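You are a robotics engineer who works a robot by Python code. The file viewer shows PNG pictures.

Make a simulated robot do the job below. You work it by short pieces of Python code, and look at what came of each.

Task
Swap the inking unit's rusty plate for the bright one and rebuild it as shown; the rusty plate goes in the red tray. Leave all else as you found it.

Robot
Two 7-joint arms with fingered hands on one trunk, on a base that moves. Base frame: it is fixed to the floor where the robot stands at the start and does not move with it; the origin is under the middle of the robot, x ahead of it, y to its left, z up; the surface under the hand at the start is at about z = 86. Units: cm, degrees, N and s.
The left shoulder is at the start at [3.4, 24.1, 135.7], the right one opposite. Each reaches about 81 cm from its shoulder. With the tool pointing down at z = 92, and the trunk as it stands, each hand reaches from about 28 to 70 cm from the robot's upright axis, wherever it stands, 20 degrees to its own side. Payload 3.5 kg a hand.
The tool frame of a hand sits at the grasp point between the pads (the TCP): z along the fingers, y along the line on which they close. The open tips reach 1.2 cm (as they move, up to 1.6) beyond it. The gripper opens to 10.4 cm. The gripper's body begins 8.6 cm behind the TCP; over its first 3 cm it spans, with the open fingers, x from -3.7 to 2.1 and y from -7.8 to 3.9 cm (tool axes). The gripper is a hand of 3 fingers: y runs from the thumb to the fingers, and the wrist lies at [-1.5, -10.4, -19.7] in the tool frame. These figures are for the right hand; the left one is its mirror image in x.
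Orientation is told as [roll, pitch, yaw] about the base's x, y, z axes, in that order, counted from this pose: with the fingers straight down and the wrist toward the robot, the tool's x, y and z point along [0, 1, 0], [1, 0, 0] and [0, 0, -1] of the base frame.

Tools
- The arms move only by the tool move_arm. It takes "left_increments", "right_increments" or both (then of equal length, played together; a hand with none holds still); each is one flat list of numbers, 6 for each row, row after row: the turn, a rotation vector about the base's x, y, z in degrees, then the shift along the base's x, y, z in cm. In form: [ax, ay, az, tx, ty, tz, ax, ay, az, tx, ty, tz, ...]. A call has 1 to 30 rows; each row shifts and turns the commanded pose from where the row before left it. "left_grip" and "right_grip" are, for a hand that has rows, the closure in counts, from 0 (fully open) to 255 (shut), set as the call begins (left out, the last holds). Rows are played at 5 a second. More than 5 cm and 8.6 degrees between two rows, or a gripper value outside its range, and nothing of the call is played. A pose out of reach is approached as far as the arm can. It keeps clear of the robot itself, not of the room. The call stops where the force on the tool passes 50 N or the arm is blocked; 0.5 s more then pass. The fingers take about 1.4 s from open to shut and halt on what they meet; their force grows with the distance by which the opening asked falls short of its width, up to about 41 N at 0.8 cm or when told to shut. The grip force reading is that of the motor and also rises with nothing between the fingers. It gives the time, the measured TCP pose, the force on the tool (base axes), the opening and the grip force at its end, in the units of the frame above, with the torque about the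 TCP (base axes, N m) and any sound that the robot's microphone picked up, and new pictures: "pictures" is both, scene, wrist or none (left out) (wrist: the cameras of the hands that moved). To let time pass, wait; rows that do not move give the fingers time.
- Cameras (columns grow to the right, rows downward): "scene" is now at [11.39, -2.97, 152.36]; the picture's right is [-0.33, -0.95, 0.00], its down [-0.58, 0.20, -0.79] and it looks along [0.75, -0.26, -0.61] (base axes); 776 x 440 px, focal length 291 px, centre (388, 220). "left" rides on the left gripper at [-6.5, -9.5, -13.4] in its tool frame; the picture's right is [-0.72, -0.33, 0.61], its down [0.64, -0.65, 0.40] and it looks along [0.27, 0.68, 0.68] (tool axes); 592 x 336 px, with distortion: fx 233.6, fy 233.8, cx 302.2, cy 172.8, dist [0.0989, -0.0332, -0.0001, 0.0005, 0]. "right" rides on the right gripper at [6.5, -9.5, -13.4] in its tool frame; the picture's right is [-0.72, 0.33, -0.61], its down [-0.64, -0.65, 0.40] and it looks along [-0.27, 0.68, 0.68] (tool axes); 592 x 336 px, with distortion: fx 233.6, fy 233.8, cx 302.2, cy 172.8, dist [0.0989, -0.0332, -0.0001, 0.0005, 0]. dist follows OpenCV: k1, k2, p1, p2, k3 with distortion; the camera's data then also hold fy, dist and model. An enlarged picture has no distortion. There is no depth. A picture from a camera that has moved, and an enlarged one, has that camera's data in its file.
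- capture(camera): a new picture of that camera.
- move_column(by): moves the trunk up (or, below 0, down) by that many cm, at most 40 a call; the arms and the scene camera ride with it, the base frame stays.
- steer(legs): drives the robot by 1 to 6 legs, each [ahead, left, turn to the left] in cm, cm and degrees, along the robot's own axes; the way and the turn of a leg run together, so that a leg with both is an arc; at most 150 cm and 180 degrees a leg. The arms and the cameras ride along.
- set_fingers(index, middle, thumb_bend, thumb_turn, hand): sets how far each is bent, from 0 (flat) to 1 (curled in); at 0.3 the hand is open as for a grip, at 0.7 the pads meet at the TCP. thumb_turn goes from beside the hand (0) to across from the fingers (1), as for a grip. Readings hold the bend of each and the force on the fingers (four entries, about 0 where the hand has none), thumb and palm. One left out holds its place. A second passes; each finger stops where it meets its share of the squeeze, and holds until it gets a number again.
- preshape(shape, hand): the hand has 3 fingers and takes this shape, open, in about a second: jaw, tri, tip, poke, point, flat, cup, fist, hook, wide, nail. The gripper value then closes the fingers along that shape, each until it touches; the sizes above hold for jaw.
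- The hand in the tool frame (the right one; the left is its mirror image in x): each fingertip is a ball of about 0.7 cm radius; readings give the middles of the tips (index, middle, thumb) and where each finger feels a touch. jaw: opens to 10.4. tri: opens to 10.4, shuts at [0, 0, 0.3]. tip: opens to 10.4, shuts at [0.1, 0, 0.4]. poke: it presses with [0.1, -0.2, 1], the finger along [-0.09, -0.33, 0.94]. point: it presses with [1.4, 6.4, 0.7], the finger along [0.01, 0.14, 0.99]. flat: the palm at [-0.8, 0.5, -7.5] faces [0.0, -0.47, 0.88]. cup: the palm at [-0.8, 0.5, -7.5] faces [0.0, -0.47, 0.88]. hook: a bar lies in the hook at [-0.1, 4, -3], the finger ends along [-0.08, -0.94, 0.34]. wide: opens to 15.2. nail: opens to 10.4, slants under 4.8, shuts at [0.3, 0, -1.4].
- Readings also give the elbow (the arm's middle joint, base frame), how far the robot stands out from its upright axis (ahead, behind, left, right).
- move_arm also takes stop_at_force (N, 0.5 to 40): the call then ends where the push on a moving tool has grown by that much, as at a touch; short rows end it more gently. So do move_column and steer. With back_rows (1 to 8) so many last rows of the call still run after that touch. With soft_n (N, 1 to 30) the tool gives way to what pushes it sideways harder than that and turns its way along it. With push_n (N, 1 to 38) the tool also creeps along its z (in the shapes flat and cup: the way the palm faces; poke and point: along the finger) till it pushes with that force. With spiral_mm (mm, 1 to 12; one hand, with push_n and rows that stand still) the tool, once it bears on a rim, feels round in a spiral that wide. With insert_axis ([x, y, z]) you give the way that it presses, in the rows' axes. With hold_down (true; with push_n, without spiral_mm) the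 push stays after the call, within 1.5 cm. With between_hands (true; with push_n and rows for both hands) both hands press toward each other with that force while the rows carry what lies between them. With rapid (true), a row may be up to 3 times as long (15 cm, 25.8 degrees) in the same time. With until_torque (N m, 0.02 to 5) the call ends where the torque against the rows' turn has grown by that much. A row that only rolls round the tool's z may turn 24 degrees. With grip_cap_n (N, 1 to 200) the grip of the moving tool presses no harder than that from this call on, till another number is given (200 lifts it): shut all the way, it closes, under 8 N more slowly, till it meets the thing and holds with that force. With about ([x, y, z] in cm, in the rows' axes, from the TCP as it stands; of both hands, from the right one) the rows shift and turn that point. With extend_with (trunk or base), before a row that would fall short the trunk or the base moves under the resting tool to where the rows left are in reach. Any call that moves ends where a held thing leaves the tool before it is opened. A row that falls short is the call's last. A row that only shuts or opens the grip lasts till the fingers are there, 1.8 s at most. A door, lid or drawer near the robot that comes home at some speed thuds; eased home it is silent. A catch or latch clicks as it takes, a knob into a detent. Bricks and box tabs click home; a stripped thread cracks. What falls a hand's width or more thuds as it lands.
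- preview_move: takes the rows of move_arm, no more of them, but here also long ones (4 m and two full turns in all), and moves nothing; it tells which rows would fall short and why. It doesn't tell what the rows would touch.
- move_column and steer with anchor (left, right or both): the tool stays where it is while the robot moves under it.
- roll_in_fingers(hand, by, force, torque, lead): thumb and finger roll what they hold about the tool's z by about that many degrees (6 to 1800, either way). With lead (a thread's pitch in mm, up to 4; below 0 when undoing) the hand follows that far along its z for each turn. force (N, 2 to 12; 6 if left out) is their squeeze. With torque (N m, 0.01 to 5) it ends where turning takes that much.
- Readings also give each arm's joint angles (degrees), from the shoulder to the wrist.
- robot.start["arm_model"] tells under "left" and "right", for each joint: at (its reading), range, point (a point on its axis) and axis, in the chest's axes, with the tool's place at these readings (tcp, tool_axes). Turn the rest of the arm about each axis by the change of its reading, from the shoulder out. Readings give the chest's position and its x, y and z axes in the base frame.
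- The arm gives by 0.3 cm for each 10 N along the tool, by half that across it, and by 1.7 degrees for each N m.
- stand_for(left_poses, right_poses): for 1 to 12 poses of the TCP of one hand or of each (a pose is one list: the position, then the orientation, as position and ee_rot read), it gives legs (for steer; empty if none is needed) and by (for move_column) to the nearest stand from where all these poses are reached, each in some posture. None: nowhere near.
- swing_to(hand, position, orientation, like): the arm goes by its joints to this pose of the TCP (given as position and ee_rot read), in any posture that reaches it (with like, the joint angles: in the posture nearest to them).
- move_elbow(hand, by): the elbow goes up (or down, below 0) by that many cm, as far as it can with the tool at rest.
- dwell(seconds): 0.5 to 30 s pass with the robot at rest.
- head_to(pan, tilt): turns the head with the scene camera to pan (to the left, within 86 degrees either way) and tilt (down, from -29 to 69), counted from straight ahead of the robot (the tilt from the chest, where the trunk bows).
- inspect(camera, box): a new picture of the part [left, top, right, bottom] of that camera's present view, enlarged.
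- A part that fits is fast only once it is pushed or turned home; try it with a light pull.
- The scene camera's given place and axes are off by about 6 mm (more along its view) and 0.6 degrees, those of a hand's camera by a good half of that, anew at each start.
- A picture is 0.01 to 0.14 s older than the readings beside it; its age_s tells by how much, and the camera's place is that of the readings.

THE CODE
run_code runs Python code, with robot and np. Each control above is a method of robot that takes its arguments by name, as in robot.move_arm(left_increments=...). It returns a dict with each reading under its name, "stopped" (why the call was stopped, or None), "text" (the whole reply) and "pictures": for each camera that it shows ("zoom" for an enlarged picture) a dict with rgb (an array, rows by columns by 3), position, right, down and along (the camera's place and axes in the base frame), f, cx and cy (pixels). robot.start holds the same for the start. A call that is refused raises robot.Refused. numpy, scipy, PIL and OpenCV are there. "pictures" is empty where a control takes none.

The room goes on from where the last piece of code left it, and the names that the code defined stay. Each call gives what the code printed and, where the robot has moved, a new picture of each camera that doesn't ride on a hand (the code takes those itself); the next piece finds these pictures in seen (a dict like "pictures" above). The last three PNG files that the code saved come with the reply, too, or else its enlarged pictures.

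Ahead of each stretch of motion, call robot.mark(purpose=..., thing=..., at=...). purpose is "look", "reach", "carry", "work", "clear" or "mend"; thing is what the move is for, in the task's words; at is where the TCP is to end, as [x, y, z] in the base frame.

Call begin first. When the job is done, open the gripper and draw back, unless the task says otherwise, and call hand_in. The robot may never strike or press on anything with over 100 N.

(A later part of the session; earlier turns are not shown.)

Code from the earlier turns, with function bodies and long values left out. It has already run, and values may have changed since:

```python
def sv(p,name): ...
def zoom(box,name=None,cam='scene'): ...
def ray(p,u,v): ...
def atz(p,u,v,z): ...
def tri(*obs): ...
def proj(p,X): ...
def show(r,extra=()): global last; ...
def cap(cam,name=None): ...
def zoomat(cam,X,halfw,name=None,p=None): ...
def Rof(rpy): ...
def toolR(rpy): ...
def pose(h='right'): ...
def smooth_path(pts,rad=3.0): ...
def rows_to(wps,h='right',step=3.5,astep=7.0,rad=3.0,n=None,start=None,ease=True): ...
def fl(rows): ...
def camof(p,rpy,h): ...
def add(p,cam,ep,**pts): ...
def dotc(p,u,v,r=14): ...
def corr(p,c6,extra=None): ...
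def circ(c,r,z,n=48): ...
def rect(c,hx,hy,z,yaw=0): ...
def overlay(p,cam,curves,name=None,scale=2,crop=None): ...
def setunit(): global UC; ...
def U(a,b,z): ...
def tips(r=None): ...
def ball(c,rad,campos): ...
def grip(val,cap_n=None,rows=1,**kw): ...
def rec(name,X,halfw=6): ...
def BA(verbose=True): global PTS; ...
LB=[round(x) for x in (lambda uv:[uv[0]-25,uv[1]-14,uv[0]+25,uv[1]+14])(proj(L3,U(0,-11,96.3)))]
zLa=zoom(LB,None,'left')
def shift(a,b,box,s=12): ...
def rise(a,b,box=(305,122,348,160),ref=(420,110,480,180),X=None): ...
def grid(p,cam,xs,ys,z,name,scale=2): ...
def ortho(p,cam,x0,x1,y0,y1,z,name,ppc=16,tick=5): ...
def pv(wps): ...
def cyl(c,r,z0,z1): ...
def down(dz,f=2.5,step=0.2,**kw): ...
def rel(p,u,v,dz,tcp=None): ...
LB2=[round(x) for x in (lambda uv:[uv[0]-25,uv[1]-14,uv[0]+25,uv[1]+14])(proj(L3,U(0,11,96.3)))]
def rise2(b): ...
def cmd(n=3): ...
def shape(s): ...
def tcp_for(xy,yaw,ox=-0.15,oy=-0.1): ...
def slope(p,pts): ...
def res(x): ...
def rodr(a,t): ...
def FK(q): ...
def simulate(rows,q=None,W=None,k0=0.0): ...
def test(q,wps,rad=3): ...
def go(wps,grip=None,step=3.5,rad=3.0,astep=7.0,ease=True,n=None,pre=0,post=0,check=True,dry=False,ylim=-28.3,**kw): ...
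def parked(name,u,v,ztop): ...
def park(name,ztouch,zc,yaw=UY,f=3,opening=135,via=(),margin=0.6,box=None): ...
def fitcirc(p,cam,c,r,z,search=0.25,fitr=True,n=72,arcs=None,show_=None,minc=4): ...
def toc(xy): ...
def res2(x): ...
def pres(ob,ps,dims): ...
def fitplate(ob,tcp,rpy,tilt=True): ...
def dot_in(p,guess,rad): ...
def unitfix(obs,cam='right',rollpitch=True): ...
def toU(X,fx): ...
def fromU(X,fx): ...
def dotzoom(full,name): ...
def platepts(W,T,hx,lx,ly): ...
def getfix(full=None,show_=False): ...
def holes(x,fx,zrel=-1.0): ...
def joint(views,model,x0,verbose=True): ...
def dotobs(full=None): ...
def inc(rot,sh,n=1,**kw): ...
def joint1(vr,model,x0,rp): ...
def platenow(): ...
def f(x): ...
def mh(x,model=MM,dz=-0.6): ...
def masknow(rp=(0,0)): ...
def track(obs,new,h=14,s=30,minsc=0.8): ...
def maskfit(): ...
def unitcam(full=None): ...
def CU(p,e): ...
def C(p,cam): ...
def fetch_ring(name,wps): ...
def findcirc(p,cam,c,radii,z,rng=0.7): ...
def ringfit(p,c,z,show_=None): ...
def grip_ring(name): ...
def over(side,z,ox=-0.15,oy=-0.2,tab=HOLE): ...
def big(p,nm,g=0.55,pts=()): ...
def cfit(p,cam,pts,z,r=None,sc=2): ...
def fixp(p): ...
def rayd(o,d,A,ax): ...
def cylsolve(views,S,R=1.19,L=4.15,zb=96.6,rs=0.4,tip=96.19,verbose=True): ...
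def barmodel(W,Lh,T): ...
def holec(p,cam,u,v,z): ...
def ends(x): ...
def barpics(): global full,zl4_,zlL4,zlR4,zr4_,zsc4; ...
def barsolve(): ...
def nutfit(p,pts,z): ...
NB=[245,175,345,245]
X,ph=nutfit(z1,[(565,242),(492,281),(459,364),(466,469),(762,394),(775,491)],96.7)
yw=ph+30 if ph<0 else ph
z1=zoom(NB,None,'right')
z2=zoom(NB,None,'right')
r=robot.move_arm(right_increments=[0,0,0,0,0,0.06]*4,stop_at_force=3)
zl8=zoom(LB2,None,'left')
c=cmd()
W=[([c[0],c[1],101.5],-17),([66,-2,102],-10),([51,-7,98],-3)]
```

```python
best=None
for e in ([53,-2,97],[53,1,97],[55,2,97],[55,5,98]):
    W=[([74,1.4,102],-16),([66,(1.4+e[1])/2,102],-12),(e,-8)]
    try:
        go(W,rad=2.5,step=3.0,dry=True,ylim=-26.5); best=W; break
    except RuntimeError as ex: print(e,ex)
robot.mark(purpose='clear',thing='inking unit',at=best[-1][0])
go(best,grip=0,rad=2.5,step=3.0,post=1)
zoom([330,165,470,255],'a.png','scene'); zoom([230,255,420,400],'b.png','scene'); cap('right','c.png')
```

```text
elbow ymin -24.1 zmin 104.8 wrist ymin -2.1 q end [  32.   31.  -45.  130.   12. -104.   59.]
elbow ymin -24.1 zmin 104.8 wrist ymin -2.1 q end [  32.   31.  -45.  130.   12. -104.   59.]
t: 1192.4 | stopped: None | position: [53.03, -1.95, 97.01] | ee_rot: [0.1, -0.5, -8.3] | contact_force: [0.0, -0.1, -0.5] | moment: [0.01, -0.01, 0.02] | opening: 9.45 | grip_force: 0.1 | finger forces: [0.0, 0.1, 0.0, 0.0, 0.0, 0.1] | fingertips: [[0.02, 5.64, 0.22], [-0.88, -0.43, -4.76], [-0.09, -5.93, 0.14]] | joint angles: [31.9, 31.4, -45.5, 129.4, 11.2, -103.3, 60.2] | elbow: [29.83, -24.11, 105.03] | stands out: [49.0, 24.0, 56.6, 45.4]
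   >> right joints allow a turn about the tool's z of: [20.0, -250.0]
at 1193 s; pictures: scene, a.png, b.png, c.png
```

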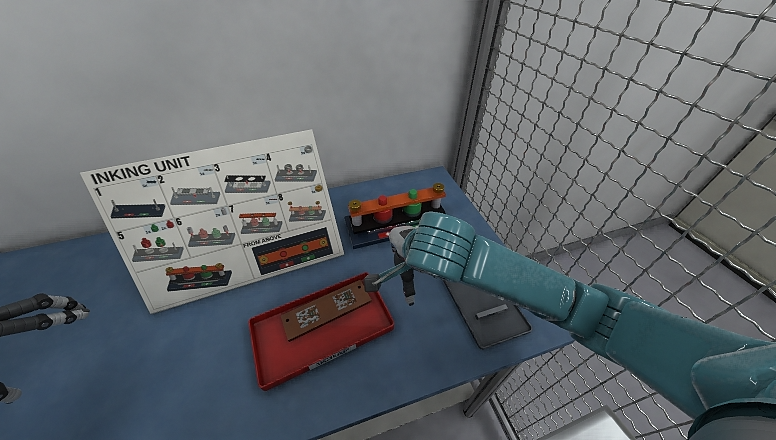

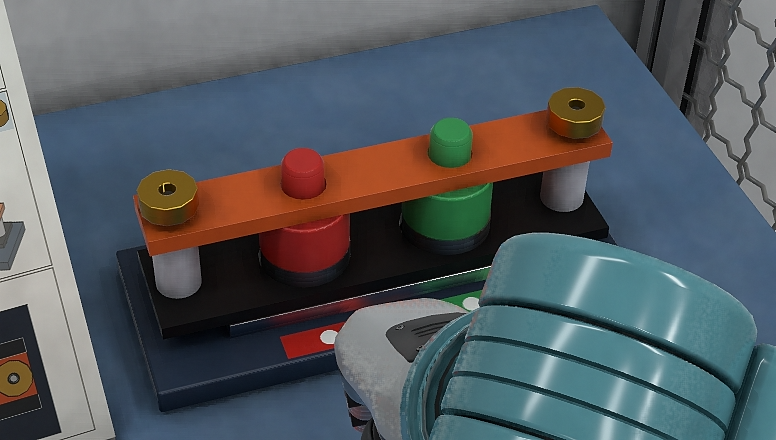

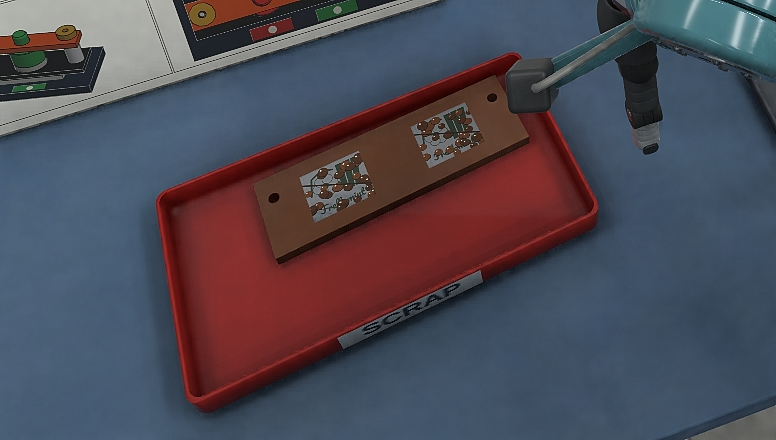

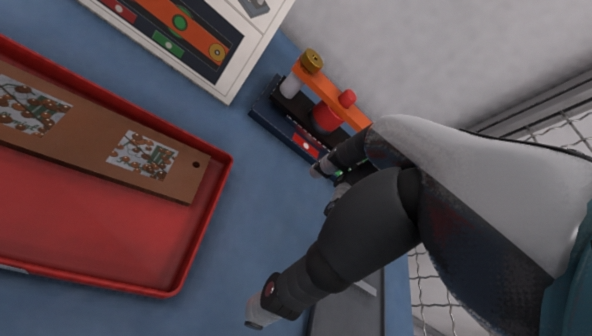

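```python
a=zoom(LB,None,'left'); b=zoom(LB2,None,'left')
print('right nut above original seat',rise(zLa,a),'left',rise2(b))
zoomat('left',[75,-9.5,91.5],14,'a.png'); zoomat('right',[75,-3,91.5],11,'b.png'); sv(a,'c.png')
```

```text
right nut above original seat (np.float64(-0.00799810627256792), np.float32(0.9537829)) left (np.float64(-0.014019760773208888), np.float32(0.9575206))
at 1196 s; pictures: a.png, b.png, c.png
```

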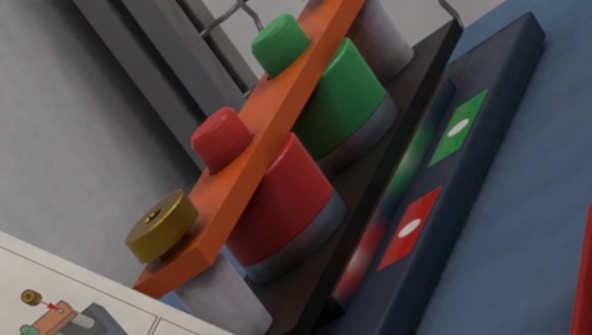

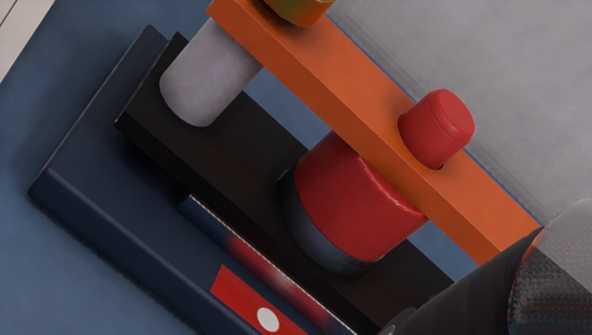

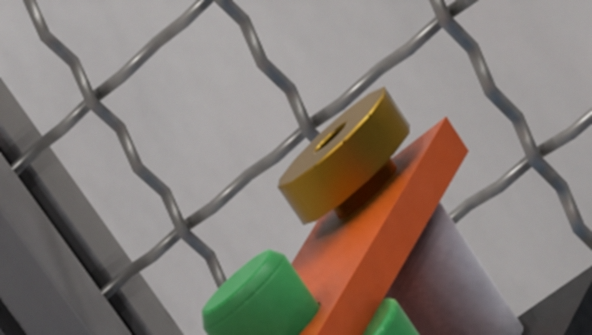

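Request:
hand_in()

```text
Handed in.
```

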